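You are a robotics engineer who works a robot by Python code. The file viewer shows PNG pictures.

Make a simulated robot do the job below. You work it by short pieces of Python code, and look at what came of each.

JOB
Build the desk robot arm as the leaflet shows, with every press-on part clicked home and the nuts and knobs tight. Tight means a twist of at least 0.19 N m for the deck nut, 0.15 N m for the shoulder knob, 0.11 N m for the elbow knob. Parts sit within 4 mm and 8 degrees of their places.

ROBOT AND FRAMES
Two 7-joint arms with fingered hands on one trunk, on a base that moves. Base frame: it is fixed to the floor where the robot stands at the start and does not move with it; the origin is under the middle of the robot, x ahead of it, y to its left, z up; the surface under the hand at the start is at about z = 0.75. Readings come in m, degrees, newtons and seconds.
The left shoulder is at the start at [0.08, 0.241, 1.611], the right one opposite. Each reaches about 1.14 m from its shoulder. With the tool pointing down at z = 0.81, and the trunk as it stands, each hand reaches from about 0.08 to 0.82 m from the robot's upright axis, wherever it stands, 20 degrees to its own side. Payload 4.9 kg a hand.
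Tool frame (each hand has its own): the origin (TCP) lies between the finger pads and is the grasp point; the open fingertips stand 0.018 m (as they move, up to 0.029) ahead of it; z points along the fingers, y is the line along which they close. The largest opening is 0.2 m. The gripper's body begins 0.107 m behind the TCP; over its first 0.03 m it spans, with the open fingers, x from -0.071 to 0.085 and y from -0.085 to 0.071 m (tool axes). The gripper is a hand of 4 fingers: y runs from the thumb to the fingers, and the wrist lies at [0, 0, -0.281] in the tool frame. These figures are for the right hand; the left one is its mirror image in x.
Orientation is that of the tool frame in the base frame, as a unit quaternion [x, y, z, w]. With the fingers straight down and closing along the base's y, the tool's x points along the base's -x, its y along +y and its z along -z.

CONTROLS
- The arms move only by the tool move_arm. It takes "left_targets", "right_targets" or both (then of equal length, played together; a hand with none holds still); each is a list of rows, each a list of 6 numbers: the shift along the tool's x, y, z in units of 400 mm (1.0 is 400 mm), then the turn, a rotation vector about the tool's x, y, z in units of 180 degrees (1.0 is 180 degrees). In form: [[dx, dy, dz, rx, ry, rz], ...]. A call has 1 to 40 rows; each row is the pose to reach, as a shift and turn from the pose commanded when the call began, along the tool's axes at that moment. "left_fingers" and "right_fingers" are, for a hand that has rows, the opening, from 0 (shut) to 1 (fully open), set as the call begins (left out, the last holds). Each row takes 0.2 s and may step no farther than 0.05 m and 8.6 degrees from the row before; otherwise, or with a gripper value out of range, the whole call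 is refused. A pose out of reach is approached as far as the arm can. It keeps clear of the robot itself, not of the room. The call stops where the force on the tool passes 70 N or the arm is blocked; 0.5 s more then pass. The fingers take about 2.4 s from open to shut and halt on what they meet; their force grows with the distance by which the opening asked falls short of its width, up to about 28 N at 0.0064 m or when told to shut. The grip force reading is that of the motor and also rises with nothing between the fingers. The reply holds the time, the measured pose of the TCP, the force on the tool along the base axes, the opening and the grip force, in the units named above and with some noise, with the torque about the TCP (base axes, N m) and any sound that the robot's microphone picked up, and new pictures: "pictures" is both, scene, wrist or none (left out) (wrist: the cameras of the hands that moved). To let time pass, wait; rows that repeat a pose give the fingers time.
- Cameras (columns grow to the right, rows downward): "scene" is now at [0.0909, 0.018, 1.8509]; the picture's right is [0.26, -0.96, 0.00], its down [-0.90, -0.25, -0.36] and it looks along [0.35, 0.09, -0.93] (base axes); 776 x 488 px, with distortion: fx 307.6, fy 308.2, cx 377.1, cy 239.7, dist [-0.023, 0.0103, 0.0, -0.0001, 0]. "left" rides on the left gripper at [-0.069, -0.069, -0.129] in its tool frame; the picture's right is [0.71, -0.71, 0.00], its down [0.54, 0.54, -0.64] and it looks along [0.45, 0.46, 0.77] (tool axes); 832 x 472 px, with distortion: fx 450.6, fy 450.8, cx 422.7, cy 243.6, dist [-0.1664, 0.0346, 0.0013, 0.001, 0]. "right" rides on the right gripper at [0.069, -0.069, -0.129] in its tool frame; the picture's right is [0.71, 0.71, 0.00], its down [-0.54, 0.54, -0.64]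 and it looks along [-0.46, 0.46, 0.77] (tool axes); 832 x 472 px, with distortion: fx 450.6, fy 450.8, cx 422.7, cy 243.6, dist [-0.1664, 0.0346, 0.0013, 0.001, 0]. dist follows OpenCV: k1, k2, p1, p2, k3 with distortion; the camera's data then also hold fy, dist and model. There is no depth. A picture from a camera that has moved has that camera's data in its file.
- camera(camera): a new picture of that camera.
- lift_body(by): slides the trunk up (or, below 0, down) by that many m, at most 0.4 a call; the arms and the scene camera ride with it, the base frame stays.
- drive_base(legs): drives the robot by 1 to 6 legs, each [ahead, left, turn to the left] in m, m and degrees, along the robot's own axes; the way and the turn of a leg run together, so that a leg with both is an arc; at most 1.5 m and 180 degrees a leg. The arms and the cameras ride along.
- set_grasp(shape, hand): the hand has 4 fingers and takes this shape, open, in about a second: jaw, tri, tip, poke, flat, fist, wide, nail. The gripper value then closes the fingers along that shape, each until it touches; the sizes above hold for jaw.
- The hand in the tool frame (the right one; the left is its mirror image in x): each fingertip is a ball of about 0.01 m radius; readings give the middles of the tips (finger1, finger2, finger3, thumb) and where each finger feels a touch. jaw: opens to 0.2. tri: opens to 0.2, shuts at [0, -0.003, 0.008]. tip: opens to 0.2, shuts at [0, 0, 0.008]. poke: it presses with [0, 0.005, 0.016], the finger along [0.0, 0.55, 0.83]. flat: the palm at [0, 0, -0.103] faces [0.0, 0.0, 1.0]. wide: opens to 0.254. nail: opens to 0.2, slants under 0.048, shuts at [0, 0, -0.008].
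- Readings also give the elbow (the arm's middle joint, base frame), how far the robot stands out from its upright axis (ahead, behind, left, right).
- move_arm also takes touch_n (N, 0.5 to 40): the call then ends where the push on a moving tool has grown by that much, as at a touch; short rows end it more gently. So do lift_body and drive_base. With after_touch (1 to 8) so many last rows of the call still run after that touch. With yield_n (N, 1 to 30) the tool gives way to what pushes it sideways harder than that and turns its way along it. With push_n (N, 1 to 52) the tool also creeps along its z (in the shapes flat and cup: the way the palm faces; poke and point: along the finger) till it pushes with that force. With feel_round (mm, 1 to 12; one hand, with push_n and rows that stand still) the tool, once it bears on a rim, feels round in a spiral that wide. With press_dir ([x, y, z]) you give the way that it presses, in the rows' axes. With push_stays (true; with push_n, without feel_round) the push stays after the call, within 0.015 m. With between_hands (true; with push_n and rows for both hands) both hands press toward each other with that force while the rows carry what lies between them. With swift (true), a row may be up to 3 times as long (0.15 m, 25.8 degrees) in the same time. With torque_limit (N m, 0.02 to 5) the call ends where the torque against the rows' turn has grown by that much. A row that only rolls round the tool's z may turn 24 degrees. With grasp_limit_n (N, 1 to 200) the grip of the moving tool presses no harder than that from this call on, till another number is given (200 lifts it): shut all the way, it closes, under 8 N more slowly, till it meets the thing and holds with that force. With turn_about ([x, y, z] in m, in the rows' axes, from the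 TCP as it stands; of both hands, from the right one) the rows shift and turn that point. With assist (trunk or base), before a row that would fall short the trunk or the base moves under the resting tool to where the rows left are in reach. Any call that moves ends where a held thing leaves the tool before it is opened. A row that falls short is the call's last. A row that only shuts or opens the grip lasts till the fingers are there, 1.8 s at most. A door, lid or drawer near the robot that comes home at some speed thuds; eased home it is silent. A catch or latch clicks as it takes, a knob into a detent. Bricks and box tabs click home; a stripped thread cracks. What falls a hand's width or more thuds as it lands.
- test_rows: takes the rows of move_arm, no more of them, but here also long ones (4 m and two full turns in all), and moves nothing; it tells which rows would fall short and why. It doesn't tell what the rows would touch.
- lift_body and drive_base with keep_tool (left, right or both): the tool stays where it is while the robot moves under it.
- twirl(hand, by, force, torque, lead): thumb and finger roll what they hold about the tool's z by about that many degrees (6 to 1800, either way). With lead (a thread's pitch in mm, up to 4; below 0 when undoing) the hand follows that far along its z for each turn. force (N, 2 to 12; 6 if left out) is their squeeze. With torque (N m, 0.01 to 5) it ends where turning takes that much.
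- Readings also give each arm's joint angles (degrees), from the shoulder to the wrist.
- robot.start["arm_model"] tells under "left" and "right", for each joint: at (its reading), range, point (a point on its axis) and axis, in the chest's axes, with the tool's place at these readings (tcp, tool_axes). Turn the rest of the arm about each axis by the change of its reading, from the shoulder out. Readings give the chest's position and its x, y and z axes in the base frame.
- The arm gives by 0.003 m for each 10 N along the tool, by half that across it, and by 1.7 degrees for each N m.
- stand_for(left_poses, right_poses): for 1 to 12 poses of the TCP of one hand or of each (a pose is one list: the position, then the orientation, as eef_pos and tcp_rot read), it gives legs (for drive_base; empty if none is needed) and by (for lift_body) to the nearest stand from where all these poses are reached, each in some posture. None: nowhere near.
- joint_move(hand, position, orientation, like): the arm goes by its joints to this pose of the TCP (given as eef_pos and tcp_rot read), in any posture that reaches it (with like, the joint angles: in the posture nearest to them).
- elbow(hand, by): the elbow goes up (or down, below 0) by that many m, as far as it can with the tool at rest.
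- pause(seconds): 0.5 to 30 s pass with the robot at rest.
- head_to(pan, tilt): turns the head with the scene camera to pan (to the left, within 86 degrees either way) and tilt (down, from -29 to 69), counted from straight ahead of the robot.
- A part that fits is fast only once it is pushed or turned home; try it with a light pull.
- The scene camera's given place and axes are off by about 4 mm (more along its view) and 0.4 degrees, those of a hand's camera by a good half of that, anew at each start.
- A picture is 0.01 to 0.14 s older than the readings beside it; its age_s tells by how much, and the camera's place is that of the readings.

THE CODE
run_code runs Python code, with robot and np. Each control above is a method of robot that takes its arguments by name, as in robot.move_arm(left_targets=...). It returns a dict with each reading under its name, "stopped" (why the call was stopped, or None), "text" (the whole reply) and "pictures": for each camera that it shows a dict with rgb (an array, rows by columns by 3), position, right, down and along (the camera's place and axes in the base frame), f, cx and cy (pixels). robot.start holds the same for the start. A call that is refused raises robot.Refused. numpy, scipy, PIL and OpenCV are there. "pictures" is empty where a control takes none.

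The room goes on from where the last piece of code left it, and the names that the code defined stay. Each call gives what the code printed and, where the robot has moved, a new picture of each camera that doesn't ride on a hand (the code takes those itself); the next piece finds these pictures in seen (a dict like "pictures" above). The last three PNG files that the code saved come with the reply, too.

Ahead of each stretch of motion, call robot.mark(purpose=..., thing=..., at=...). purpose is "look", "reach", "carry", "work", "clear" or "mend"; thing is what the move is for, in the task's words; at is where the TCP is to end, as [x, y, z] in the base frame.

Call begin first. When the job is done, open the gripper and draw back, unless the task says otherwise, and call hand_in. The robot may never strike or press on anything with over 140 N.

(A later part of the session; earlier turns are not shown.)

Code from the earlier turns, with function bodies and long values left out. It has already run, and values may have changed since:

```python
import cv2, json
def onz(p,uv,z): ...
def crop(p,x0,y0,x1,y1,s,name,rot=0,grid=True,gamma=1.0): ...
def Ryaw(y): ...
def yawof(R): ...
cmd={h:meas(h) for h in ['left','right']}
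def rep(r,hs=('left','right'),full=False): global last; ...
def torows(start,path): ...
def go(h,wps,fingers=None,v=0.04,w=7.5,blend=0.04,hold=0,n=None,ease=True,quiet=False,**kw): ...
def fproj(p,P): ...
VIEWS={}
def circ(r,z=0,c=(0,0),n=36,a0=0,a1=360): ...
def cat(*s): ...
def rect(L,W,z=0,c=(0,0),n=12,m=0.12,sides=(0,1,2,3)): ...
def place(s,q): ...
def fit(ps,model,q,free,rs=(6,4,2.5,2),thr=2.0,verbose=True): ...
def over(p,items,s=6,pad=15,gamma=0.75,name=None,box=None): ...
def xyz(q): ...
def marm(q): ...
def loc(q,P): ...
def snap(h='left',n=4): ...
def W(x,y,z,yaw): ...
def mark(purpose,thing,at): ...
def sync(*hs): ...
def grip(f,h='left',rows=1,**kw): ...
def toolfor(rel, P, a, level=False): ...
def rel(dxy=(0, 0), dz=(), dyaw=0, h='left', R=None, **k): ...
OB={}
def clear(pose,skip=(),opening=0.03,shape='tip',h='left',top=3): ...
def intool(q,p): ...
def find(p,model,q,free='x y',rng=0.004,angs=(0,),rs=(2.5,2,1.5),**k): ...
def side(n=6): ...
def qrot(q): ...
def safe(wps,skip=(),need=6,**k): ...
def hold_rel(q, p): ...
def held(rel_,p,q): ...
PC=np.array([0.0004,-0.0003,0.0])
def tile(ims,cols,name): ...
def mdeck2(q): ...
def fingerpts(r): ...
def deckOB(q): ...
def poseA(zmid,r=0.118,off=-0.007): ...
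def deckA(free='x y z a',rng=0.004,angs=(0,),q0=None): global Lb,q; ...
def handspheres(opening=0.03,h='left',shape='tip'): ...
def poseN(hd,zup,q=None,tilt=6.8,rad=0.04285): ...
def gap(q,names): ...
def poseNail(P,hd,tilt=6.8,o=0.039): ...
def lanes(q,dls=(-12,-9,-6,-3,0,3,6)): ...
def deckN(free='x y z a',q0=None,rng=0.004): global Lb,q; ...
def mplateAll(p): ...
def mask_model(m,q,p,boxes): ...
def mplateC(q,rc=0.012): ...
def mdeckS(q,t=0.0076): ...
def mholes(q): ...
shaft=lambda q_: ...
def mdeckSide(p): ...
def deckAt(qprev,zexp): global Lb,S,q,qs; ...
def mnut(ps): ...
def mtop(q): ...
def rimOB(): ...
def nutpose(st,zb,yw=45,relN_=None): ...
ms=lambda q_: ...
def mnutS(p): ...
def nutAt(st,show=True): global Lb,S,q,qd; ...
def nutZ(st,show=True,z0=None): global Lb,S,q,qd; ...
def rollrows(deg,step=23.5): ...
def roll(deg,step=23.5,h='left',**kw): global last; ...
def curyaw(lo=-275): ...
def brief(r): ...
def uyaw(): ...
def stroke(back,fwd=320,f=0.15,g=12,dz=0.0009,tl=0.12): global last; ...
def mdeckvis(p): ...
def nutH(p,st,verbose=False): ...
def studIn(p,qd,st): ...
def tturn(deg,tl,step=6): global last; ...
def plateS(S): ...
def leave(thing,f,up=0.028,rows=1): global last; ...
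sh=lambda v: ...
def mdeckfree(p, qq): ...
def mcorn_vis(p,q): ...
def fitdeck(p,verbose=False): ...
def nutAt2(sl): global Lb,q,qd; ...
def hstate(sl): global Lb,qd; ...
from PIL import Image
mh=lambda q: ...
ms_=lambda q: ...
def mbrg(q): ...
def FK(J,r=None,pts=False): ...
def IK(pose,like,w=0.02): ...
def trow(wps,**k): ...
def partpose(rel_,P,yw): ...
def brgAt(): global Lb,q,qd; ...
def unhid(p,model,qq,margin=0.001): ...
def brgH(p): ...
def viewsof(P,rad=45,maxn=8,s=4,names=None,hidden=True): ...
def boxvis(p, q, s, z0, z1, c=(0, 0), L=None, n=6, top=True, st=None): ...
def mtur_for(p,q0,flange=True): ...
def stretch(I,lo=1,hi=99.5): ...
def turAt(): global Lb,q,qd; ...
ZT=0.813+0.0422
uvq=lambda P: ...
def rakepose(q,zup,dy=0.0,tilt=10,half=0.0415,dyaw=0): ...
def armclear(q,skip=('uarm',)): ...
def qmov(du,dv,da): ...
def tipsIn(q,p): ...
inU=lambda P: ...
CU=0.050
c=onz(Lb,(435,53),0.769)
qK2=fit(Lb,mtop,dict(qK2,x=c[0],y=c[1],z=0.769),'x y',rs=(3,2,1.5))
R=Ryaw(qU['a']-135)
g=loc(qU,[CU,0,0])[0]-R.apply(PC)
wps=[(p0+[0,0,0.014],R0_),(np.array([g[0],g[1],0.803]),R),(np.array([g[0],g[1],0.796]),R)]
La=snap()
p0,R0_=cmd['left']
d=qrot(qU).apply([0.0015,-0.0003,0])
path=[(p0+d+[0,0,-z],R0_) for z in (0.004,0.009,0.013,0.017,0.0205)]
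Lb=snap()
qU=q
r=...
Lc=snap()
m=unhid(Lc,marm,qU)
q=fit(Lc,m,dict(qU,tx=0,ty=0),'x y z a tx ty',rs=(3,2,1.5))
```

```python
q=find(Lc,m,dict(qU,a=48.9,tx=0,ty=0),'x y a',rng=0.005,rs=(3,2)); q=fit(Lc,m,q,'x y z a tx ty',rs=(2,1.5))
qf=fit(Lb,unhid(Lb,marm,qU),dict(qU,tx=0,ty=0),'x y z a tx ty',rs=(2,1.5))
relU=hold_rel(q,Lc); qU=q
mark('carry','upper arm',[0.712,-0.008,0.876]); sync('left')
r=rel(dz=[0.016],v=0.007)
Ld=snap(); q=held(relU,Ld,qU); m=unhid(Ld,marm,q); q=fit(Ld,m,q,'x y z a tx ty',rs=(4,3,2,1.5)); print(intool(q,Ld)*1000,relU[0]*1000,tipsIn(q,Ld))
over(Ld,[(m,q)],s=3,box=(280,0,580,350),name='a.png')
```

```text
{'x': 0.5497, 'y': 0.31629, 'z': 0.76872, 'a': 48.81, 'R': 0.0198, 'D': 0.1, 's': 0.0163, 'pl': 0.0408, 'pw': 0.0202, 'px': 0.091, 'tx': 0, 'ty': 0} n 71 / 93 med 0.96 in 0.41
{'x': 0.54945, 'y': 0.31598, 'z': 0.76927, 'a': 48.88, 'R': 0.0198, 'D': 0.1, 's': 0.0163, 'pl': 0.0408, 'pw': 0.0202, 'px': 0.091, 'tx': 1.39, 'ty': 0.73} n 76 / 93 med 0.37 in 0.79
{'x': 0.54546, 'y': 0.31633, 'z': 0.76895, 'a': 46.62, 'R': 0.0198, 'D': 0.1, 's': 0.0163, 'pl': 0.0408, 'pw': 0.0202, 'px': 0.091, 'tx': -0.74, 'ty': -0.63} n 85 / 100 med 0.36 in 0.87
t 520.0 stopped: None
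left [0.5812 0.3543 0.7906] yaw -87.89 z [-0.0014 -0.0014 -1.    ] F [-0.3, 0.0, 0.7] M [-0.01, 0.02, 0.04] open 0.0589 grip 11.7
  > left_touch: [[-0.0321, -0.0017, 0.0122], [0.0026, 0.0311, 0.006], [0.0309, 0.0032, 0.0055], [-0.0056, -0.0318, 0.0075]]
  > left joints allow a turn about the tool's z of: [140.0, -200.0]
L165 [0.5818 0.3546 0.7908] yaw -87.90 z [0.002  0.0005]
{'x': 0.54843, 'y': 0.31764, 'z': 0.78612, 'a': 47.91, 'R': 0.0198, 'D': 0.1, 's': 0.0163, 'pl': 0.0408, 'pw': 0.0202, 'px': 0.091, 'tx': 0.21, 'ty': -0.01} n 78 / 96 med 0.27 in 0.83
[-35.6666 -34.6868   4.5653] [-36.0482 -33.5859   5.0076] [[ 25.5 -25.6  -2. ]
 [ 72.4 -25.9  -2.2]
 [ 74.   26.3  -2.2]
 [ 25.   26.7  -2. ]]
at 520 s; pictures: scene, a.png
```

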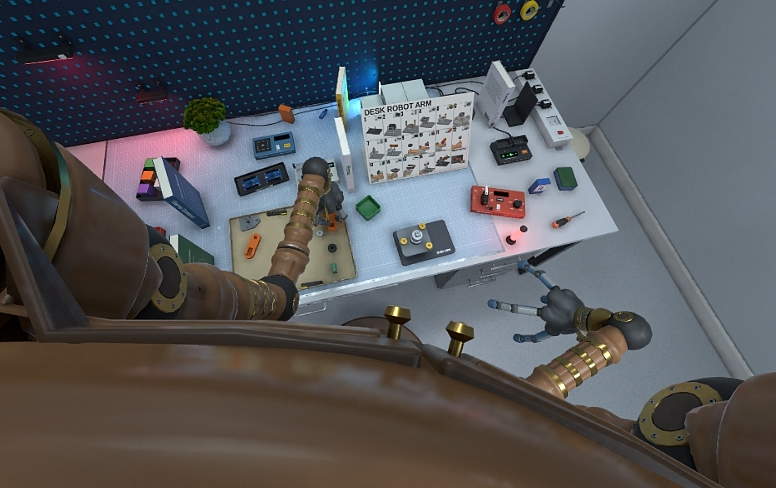

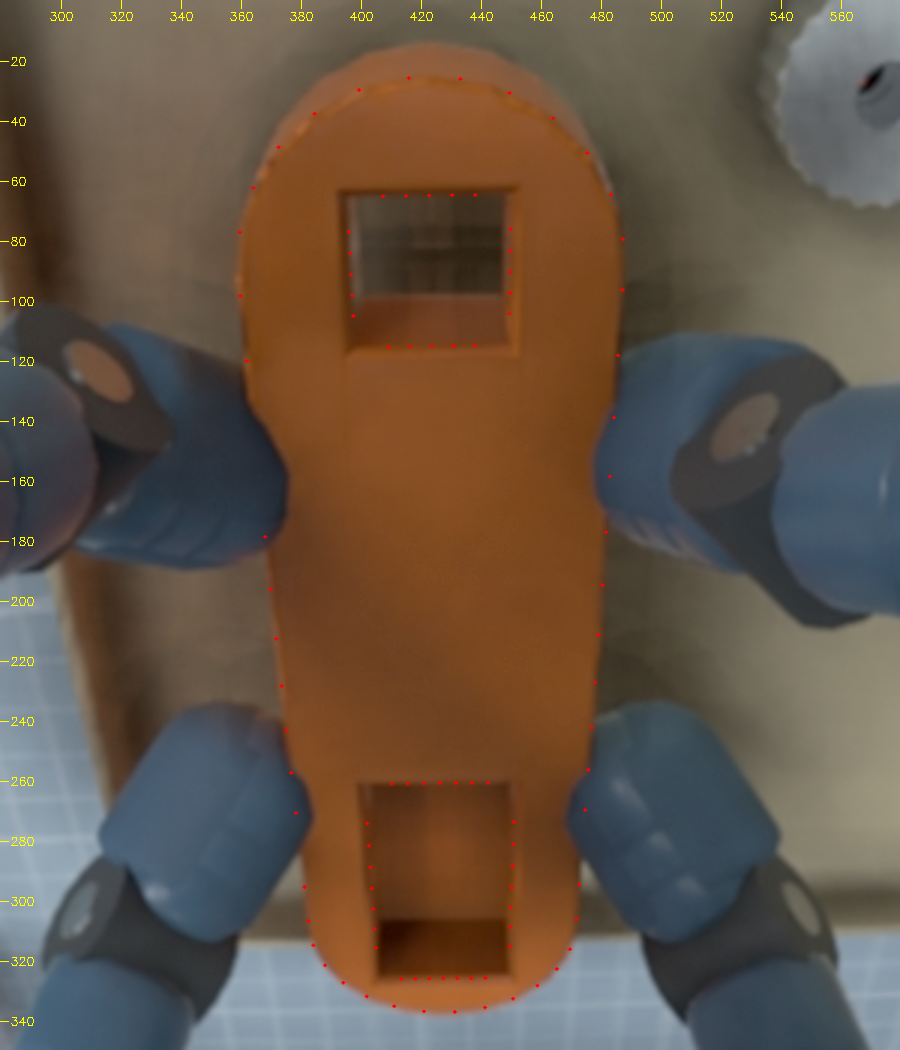

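```python
relU=hold_rel(q,Ld); qU=q; OB.pop('uarm')
AX=np.array([0.6718,0.0240]); AP=-40.0
H=toolfor(relU,[*AX,ZT+0.0265+0.015+0.006],AP); print(H[0],yawof(H[1]))
sync('left'); p0,R0_=cmd['left']
wps=[(p0+[-0.005,-0.008,0.05],R0_),W(0.60,0.22,0.915,-115),W(0.68,0.05,0.94,-165),(H[0]+[0,0,0.018],H[1]),H]
safe(wps,(),opening=0.06,shape='jaw',blend=0.03)
n,tr=trow(wps,v=0.03,w=7.5,blend=0.03); print(n,tr)
if 'every row' in tr:
    r=go('left',wps,v=0.03,w=7.5,blend=0.03); print(r['left_joint angles'])
    Lb=snap(); q=held(relU,Lb,qU); m=unhid(Lb,marm,q); q=fit(Lb,m,q,'x y z a tx ty',rs=(3,2,1.5)); print(intool(q,Lb)*1000)
    I1=over(Lb,[(m,q)],s=3,box=(240,0,620,350)); Sd=side(); uv=fproj(Sd,[*AX,0.87])[0].astype(int); I2=crop(Sd,uv[0]-100,uv[1]-50,uv[0]+35,uv[1]+60,6,None,gamma=0.7); tile([I1,I2],2,'a.png')
```

```text
[ 0.7099 -0.008   0.9073] -175.80888732305144
clearance [(18, 'rim'), (23, 'silver'), (25, 'turret'), (36, 'whitebook')]
18 every row is in reach
t 524.8 stopped: None
left [ 0.7076 -0.0088  0.9062] yaw -175.99 z [ 0.  0. -1.] F [-0.5, 0.1, -0.9] M [-0.01, 0.01, -0.01] open 0.0589 grip 12.7
  > left_touch: [[-0.032, -0.002, 0.0123], [0.0022, 0.0311, 0.0075], [0.0307, 0.0027, 0.0073], [-0.0047, -0.0317, 0.0075]]
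  > left joints allow a turn about the tool's z of: [150.0, -240.0]
[-1.2, 16.2, -41.7, 82.8, 10.8, -94.8, -63.3]
L166 [ 0.7076 -0.0092  0.9071] yaw -176.03 z [-0.0009 -0.0022]
{'x': 0.66987, 'y': 0.02244, 'z': 0.90188, 'a': -40.16, 'R': 0.0198, 'D': 0.1, 's': 0.0163, 'pl': 0.0408, 'pw': 0.0202, 'px': 0.091, 'tx': -0.17, 'ty': -0.39} n 84 / 95 med 0.41 in 0.77
[-35.4485 -34.2271   5.165 ]
at 525 s; pictures: scene, a.png
```

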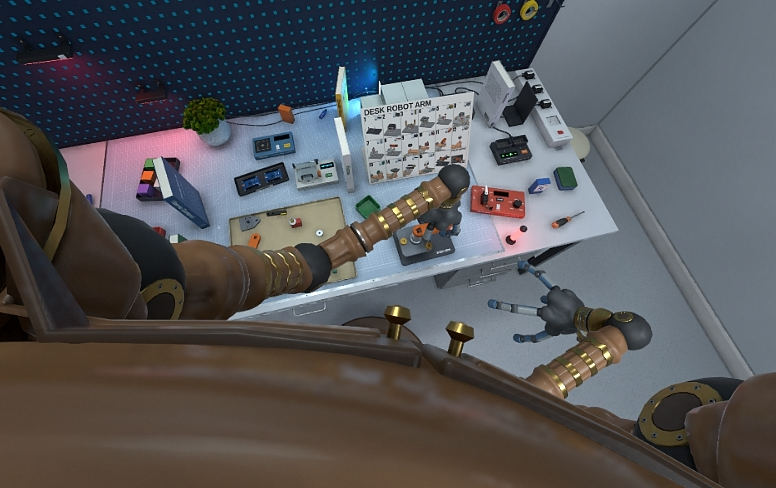

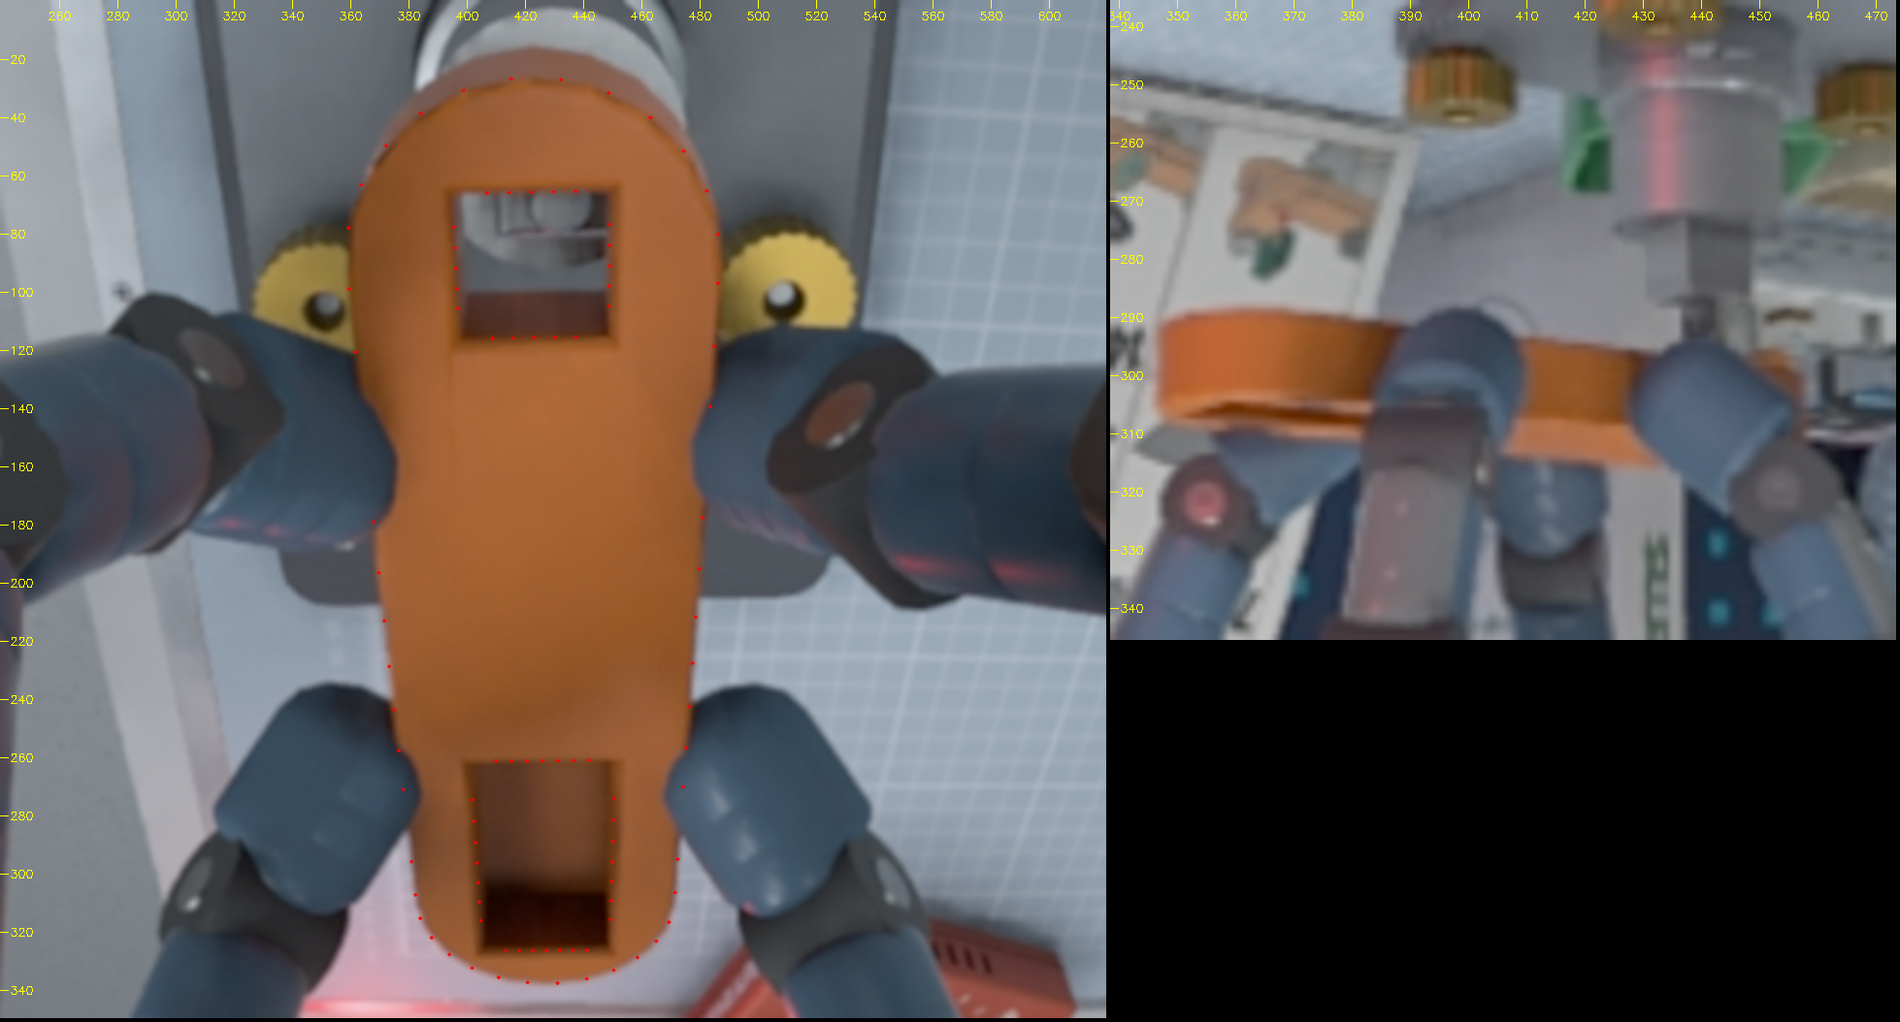

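```python
relU=hold_rel(q,Lb); qU=q
def thru(p,qa,model,qq,s,th,mar=0.0007):
    # keep the model's points that show through a square hole of the held part (top at z=0, thickness th)
    P,T=model(qq); Pw=place((P,T),qq)[0]; Ri=qrot(qa).inv(); c=Ri.apply(p['position']-xyz(qa)); Q=Ri.apply(Pw-xyz(qa)); ok=np.ones(len(P),bool)
    for z in (0,-th):
        k=(z-c[2])/(Q[:,2]-c[2]); X=c+(Q-c)*k[:,None]; ok&=(np.abs(X[:,:2]).max(1)<s/2-mar)|(k>1)
    return lambda q_:tuple(x[ok] for x in model(q_))
mturtop=lambda q:cat(circ(0.0031,0.0263,n=16),rect(0.0142,0.0142,0.0155,n=9,m=0.1),circ(0.0181,0,n=60))
qt=dict(x=AX[0],y=AX[1],z=ZT,a=AP)
m2=thru(Lb,qU,mturtop,qt,0.0163,0.015)
qt1=find(Lb,m2,qt,'x y',rng=0.003,rs=(2,1.5),thr=1.0)
tile([stretch(over(Lb,[(m2,qt)],s=12,box=(388,55,460,125))),stretch(over(Lb,[(m2,qt1)],s=12,box=(388,55,460,125)))],2,'a.png')
print(qrot(qU).inv().apply(xyz(qt1)-xyz(qU))*1000); qd=fitdeck(Lb,True)
```

```text
{'x': 0.67202, 'y': 0.02437, 'z': 0.8552, 'a': -40.0} n 27 / 30 med 0.34 in 0.78
[  0.0697   2.7624 -46.6841]
{'x': 0.67134, 'y': 0.02384, 'z': 0.81275, 'a': -40.2, 'L': 0.11111, 'W': 0.1059, 'ox': -0.00474, 'rs': 0.02198, 'rh': 0.00377, 'hs': 0.04605, 'rc': 0.01451, 'tx': 0, 'ty': 0} n 41 / 151 med 0.14 in 0.83
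at 525 s; pictures: a.png
```

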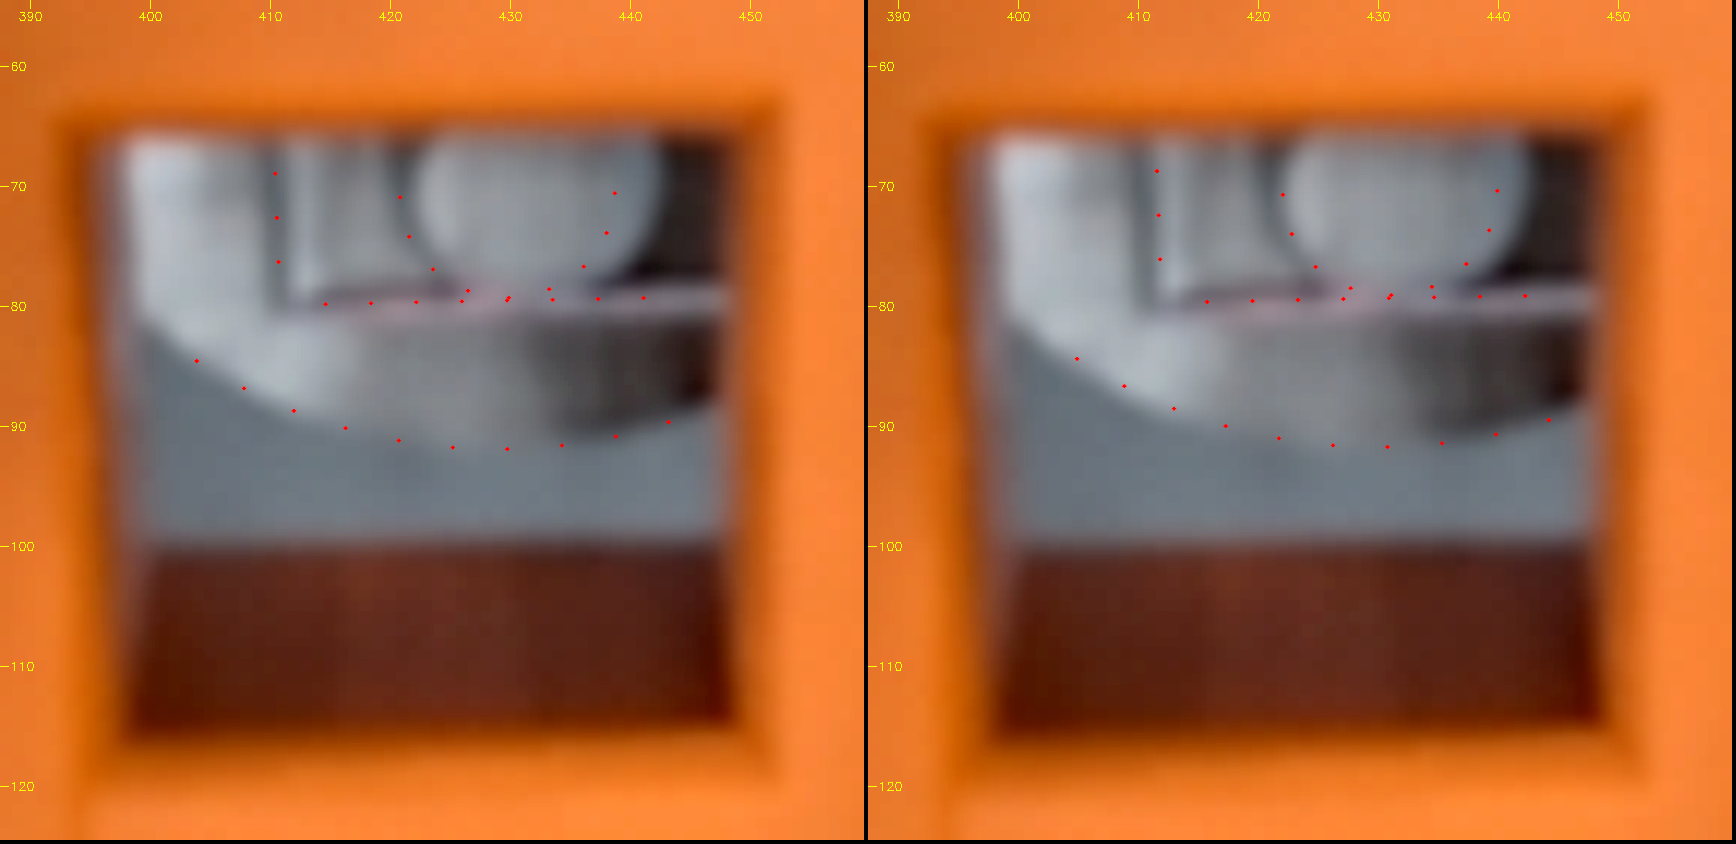

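```python
sync('left'); d=qrot(qU).apply([0.0001,0.0028,0])
r=rel(d[:2],[-0.003,-0.0137],v=0.006,blend=0.003)
def armAt():
    global Lb,q,qt1
    Lb=snap(); q=held(relU,Lb,qU); m=unhid(Lb,marm,q); q=fit(Lb,m,q,'x y z a tx ty',rs=(3,2,1.5)); print('in tool',intool(q,Lb)*1000)
    m2=thru(Lb,q,mturtop,qt,0.0163,0.015); qt1=find(Lb,m2,qt,'x y',rng=0.003,rs=(2,1.5),thr=1.0); e=qrot(q).inv().apply(xyz(qt1)-xyz(q)); print('turret in the arm frame',e*1000)
    Sd=side(); uv=fproj(Sd,[*AX,0.87])[0].astype(int)
    tile([stretch(over(Lb,[(m2,qt1),(m,q)],s=12,box=(388,55,460,125))),crop(Sd,uv[0]-100,uv[1]-50,uv[0]+35,uv[1]+60,7,None,gamma=0.7)],2,'a.png'); return e
e=armAt()
```

```text
t 526.2 stopped: None
left [ 0.7095 -0.0069  0.8939] yaw -175.99 z [ 0.  0. -1.] F [-0.3, 0.2, -1.0] M [-0.05, -0.02, -0.01] open 0.0592 grip 12.0
  > left_touch: [[-0.032, -0.0016, 0.0118], [0.0025, 0.031, 0.0065], [0.0313, 0.0031, 0.0074], [-0.0052, -0.0308, 0.0071]]
  > left joints allow a turn about the tool's z of: [150.0, -240.0]
L167 [ 0.7104 -0.0059  0.8947] yaw -175.95 z [-0.0012 -0.    ]
{'x': 0.67263, 'y': 0.02574, 'z': 0.89007, 'a': -40.18, 'R': 0.0198, 'D': 0.1, 's': 0.0163, 'pl': 0.0408, 'pw': 0.0202, 'px': 0.091, 'tx': 0.33, 'ty': -0.4} n 86 / 95 med 0.37 in 0.81
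in tool [-35.3971 -34.2713   4.692 ]
{'x': 0.67274, 'y': 0.02538, 'z': 0.8552, 'a': -40.0} n 29 / 31 med 0.46 in 0.72
turret in the arm frame [  0.259   -0.5141 -34.8644]
at 526 s; pictures: scene, a.png
```

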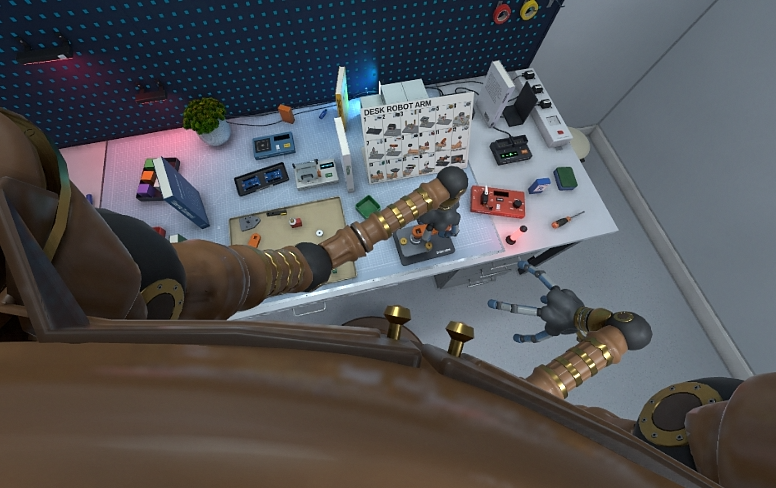

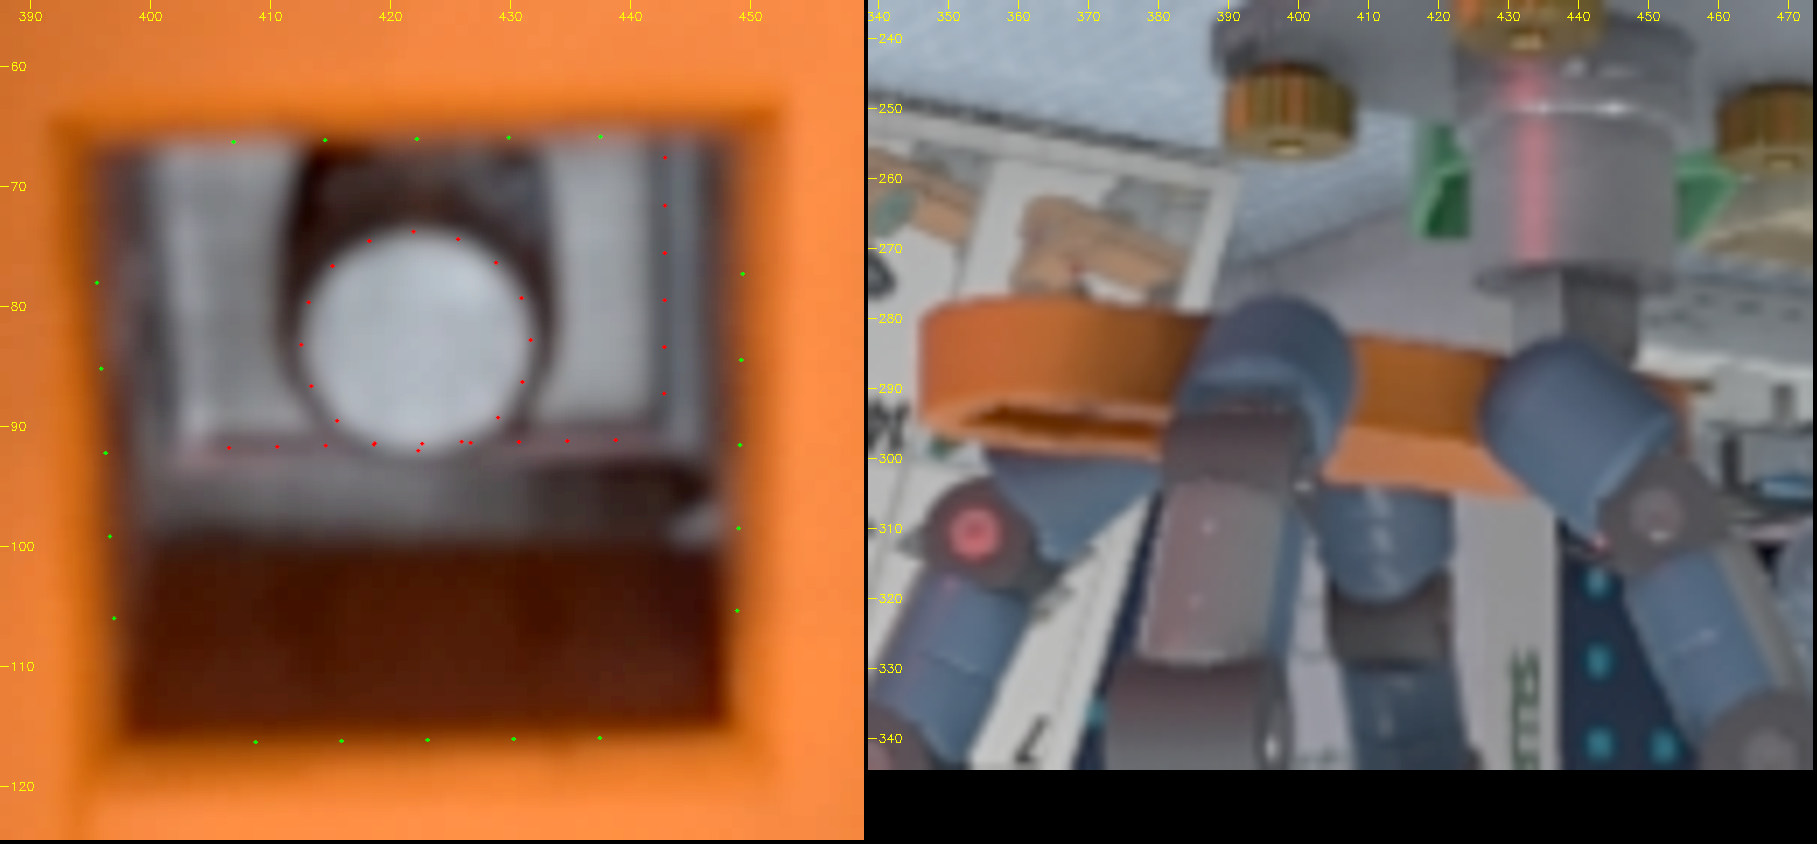

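```python
p0,R0_=cmd['left']; d=qrot(qU).apply([0.0002,-0.0004,0])
path=[(p0+d+[0,0,-z],R0_) for z in (0.0015,0.0035,0.0055,0.008,0.011,0.014,0.017,0.020,0.023)]
r=robot.move_arm(left_targets=torows(cmd['left'],path),touch_n=3); rep(r,['left']); sync('left')
e=armAt()
```

```text
t 527.7 stopped: stopped in row 5 (left hand): the force on the tool changed by as much as was asked; the commanded pose now lies on the row's line, as far along as the tool got
left [ 0.7092 -0.0065  0.8873] yaw -175.99 z [ 0.  0. -1.] F [1.5, 0.7, -1.8] M [-0.01, -0.04, -0.04] open 0.0592 grip 11.6
  > left_touch: [[-0.0317, -0.002, 0.0119], [0.0028, 0.0311, 0.0073], [0.0309, 0.0028, 0.0077], [-0.0046, -0.031, 0.0075]]
  > left joints allow a turn about the tool's z of: [150.0, -240.0]
  > stopped in row 5 (left hand): the force on the tool changed by as much as was asked; the commanded pose now lies on the row's line, as far along as the tool got
L168 [ 0.7096 -0.0072  0.8885] yaw -175.98 z [ 0.0011 -0.0002]
{'x': 0.67205, 'y': 0.02444, 'z': 0.88371, 'a': -40.11, 'R': 0.0198, 'D': 0.1, 's': 0.0163, 'pl': 0.0408, 'pw': 0.0202, 'px': 0.091, 'tx': 0.33, 'ty': -0.52} n 77 / 95 med 0.22 in 0.92
in tool [-35.2714 -34.2033   4.7405]
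{'x': 0.67253, 'y': 0.02424, 'z': 0.8552, 'a': -40.0} n 37 / 39 med 0.33 in 0.86
turret in the arm frame [  0.3997  -0.1323 -28.5099]
at 528 s; pictures: scene, a.png
```

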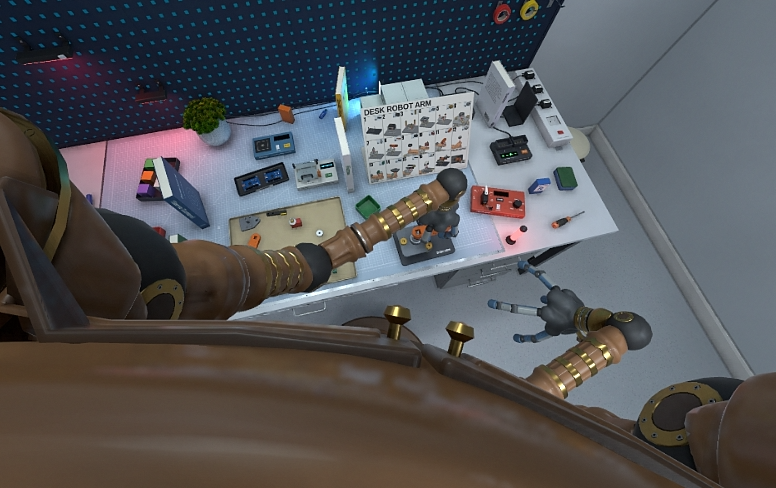

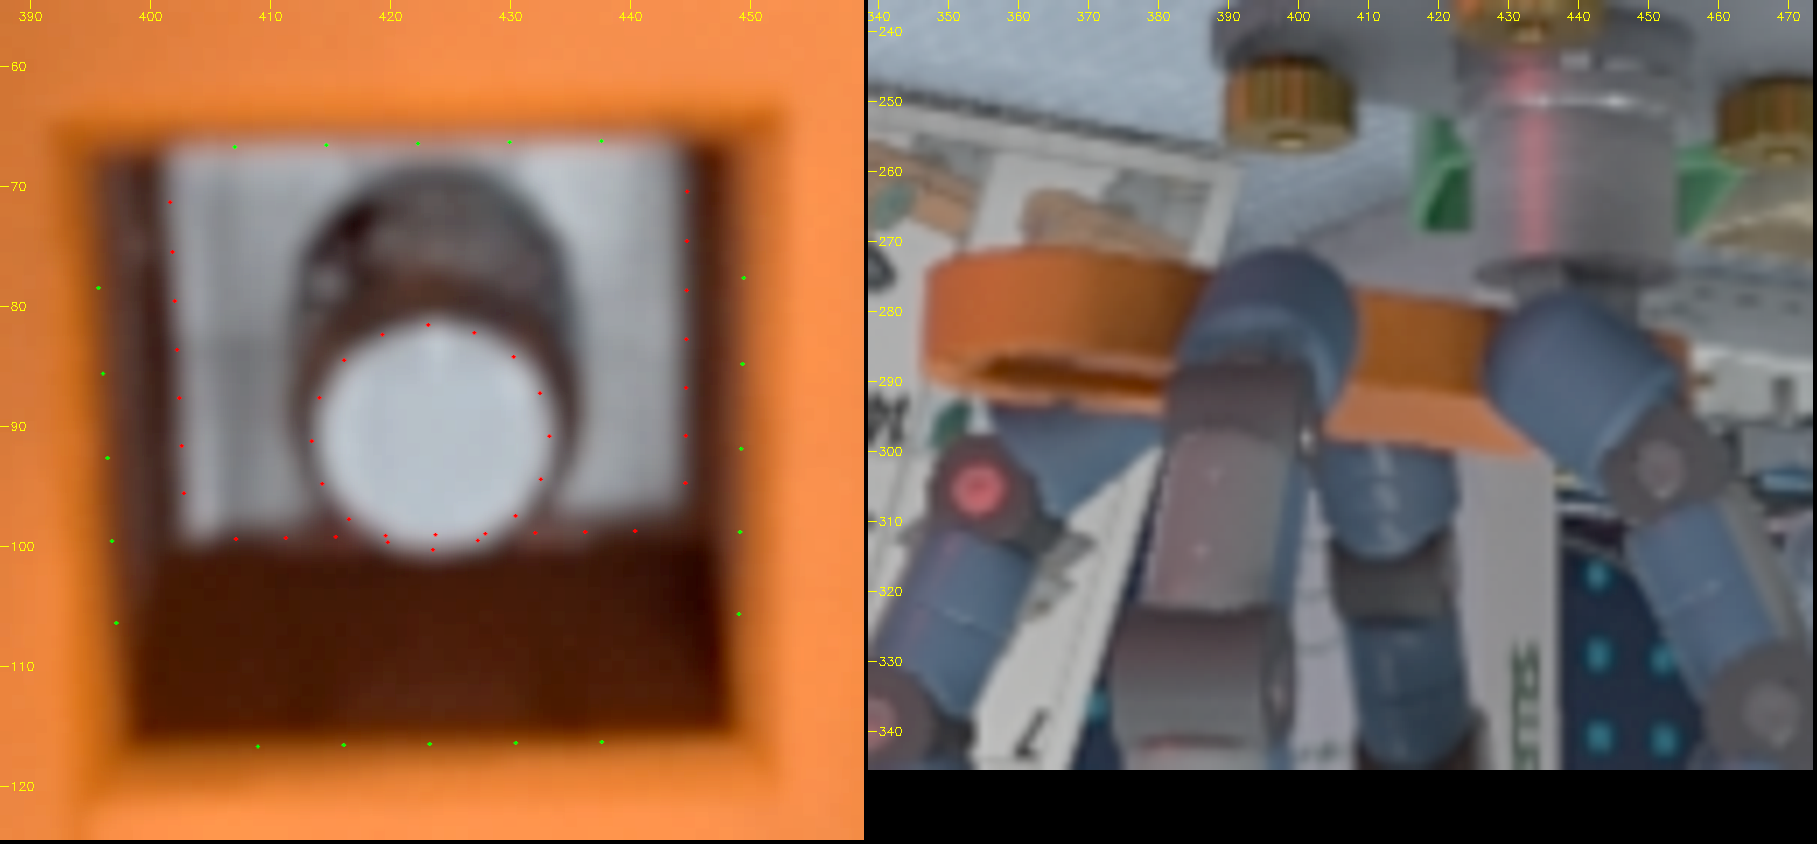

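```python
p0,R0_=cmd['left']; d=np.array([0.0004,0.0,0])
path=[(p0+d+[0,0,-z],R0_) for z in (0.002,0.005,0.008,0.011,0.0135,0.016,0.018)]
r=robot.move_arm(left_targets=torows(cmd['left'],path),touch_n=6); rep(r,['left']); sync('left')
e=armAt()
```

```text
t 529.6 stopped: stopped in row 7 (left hand): the force on the tool changed by as much as was asked; the commanded pose now lies on the row's line, as far along as the tool got
left [ 0.7103 -0.007   0.875 ] yaw -175.99 z [-0.0039 -0.0021 -1.    ] F [-0.2, 1.1, 0.7] M [-0.04, 0.06, -0.05] open 0.0592 grip 12.2
  > left_touch: [[-0.0319, -0.0033, 0.0126], [0.003, 0.031, 0.0061], [0.031, 0.0032, 0.0063], [-0.0053, -0.0313, 0.0071]]
  > left joints allow a turn about the tool's z of: [150.0, -240.0]
  > heard: snap
  > stopped in row 7 (left hand): the force on the tool changed by as much as was asked; the commanded pose now lies on the row's line, as far along as the tool got
L169 [ 0.7099 -0.0082  0.8755] yaw -176.00 z [-0.0031 -0.0037]
{'x': 0.67221, 'y': 0.02364, 'z': 0.87092, 'a': -40.06, 'R': 0.0198, 'D': 0.1, 's': 0.0163, 'pl': 0.0408, 'pw': 0.0202, 'px': 0.091, 'tx': -0.54, 'ty': 0.26} n 75 / 95 med 0.28 in 0.72
in tool [-35.3137 -34.3833   4.5873]
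{'x': 0.67229, 'y': 0.02331, 'z': 0.8552, 'a': -40.0} n 39 / 43 med 0.35 in 0.90
turret in the arm frame [  0.2326  -0.0414 -15.7204]
at 530 s; pictures: scene, a.png
```

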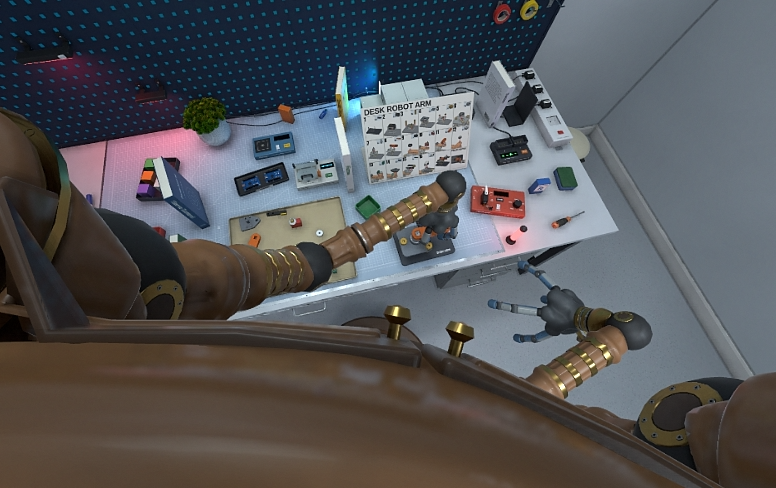

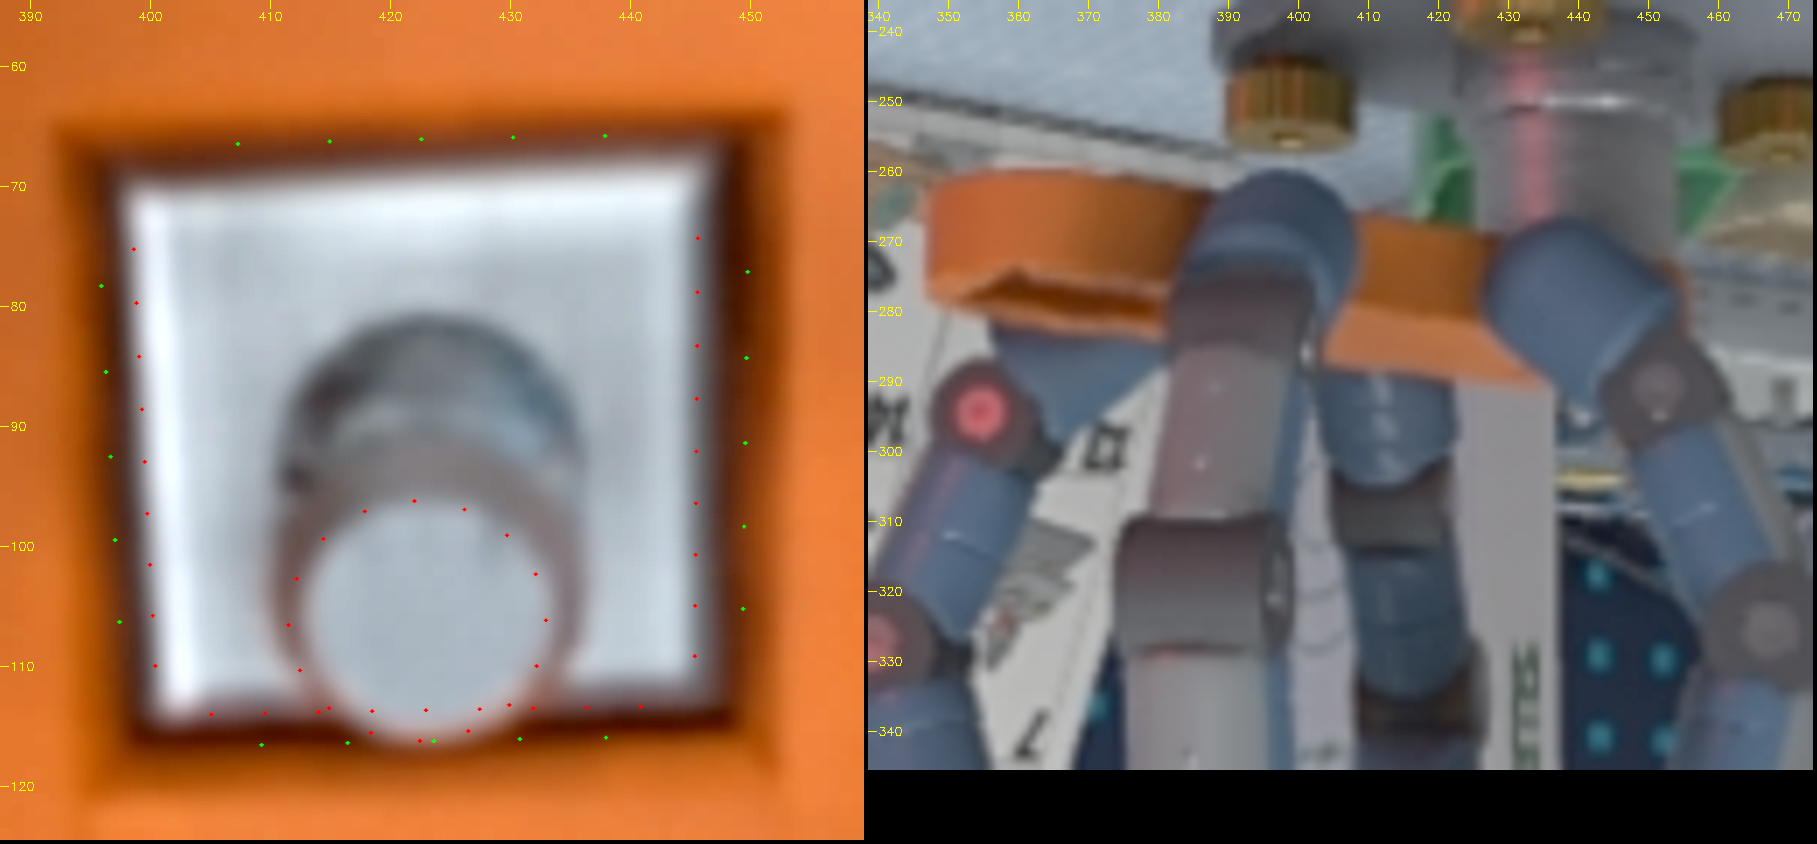

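```python
qUs=dict(q,x=AX[0],y=AX[1],z=0.8708,a=-40.05,tx=0,ty=0); ZA=0.8708
OB['uarm']=np.array([[*loc(qUs,[x,0,0])[0][:2],0.0198,ZA] for x in np.linspace(0,0.1,11)])
vs=[v for v in viewsof([0.482,0.2665,0.762]) if v[1][0]=='L' and int(v[1][1:])>=75]; print([(round(float(d),2),n,uv.round().tolist()) for d,n,uv in vs][:40])
ims=[]
for d,n,uv in vs[:12]:
    k=int(0.035*450/d); x0,y0=int(uv[0])-k,int(uv[1])-k; I=crop(VIEWS[n],x0,y0,x0+2*k,y0+2*k,max(1,int(230/k)),None,gamma=0.55).resize((460,460)); a=np.array(I); cv2.putText(a,n,(200,450),0,0.8,(255,0,0),2); ims.append(Image.fromarray(a))
tile(ims,4,'a.png')
Sd=side(); uv=fproj(Sd,[0.482,0.2665,0.762])[0].astype(int); crop(Sd,uv[0]-35,uv[1]-20,uv[0]+35,uv[1]+25,16,'b.png',gamma=0.7)
```

```text
[(0.2, 'L93', [345.0, 359.0]), (0.2, 'L94', [348.0, 358.0]), (0.2, 'L92', [345.0, 361.0]), (0.2, 'L83', [306.0, 259.0]), (0.2, 'L84', [306.0, 259.0]), (0.21, 'L82', [300.0, 246.0]), (0.21, 'L95', [347.0, 341.0]), (0.21, 'L90', [401.0, 368.0]), (0.21, 'L91', [401.0, 365.0]), (0.21, 'L81', [309.0, 235.0]), (0.22, 'L86', [312.0, 357.0]), (0.22, 'L87', [312.0, 357.0]), (0.22, 'L88', [310.0, 380.0]), (0.23, 'L89', [351.0, 386.0]), (0.23, 'L103', [404.0, 339.0]), (0.23, 'L96', [352.0, 296.0]), (0.24, 'L75', [335.0, 361.0]), (0.25, 'L76', [335.0, 348.0]), (0.25, 'L102', [403.0, 299.0]), (0.25, 'L104', [407.0, 295.0]), (0.25, 'L77', [342.0, 332.0]), (0.27, 'L85', [383.0, 263.0]), (0.29, 'L80', [360.0, 260.0]), (0.29, 'L79', [360.0, 260.0]), (0.29, 'L78', [360.0, 260.0]), (0.3, 'L146', [88.0, 417.0]), (0.3, 'L100', [139.0, 394.0]), (0.31, 'L147', [97.0, 399.0]), (0.31, 'L99', [148.0, 376.0]), (0.32, 'L145', [103.0, 392.0]), (0.32, 'L97', [154.0, 361.0]), (0.32, 'L98', [154.0, 361.0]), (0.32, 'L114', [153.0, 331.0]), (0.32, 'L108', [150.0,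 326.0]), (0.33, 'L107', [154.0, 320.0]), (0.35, 'L113', [166.0, 303.0]), (0.35, 'L122', [97.0, 347.0]), (0.35, 'L105', [168.0, 298.0]), (0.35, 'L106', [168.0, 298.0]), (0.35, 'L135', [85.0, 351.0])]
at 530 s; pictures: a.png, b.png
```

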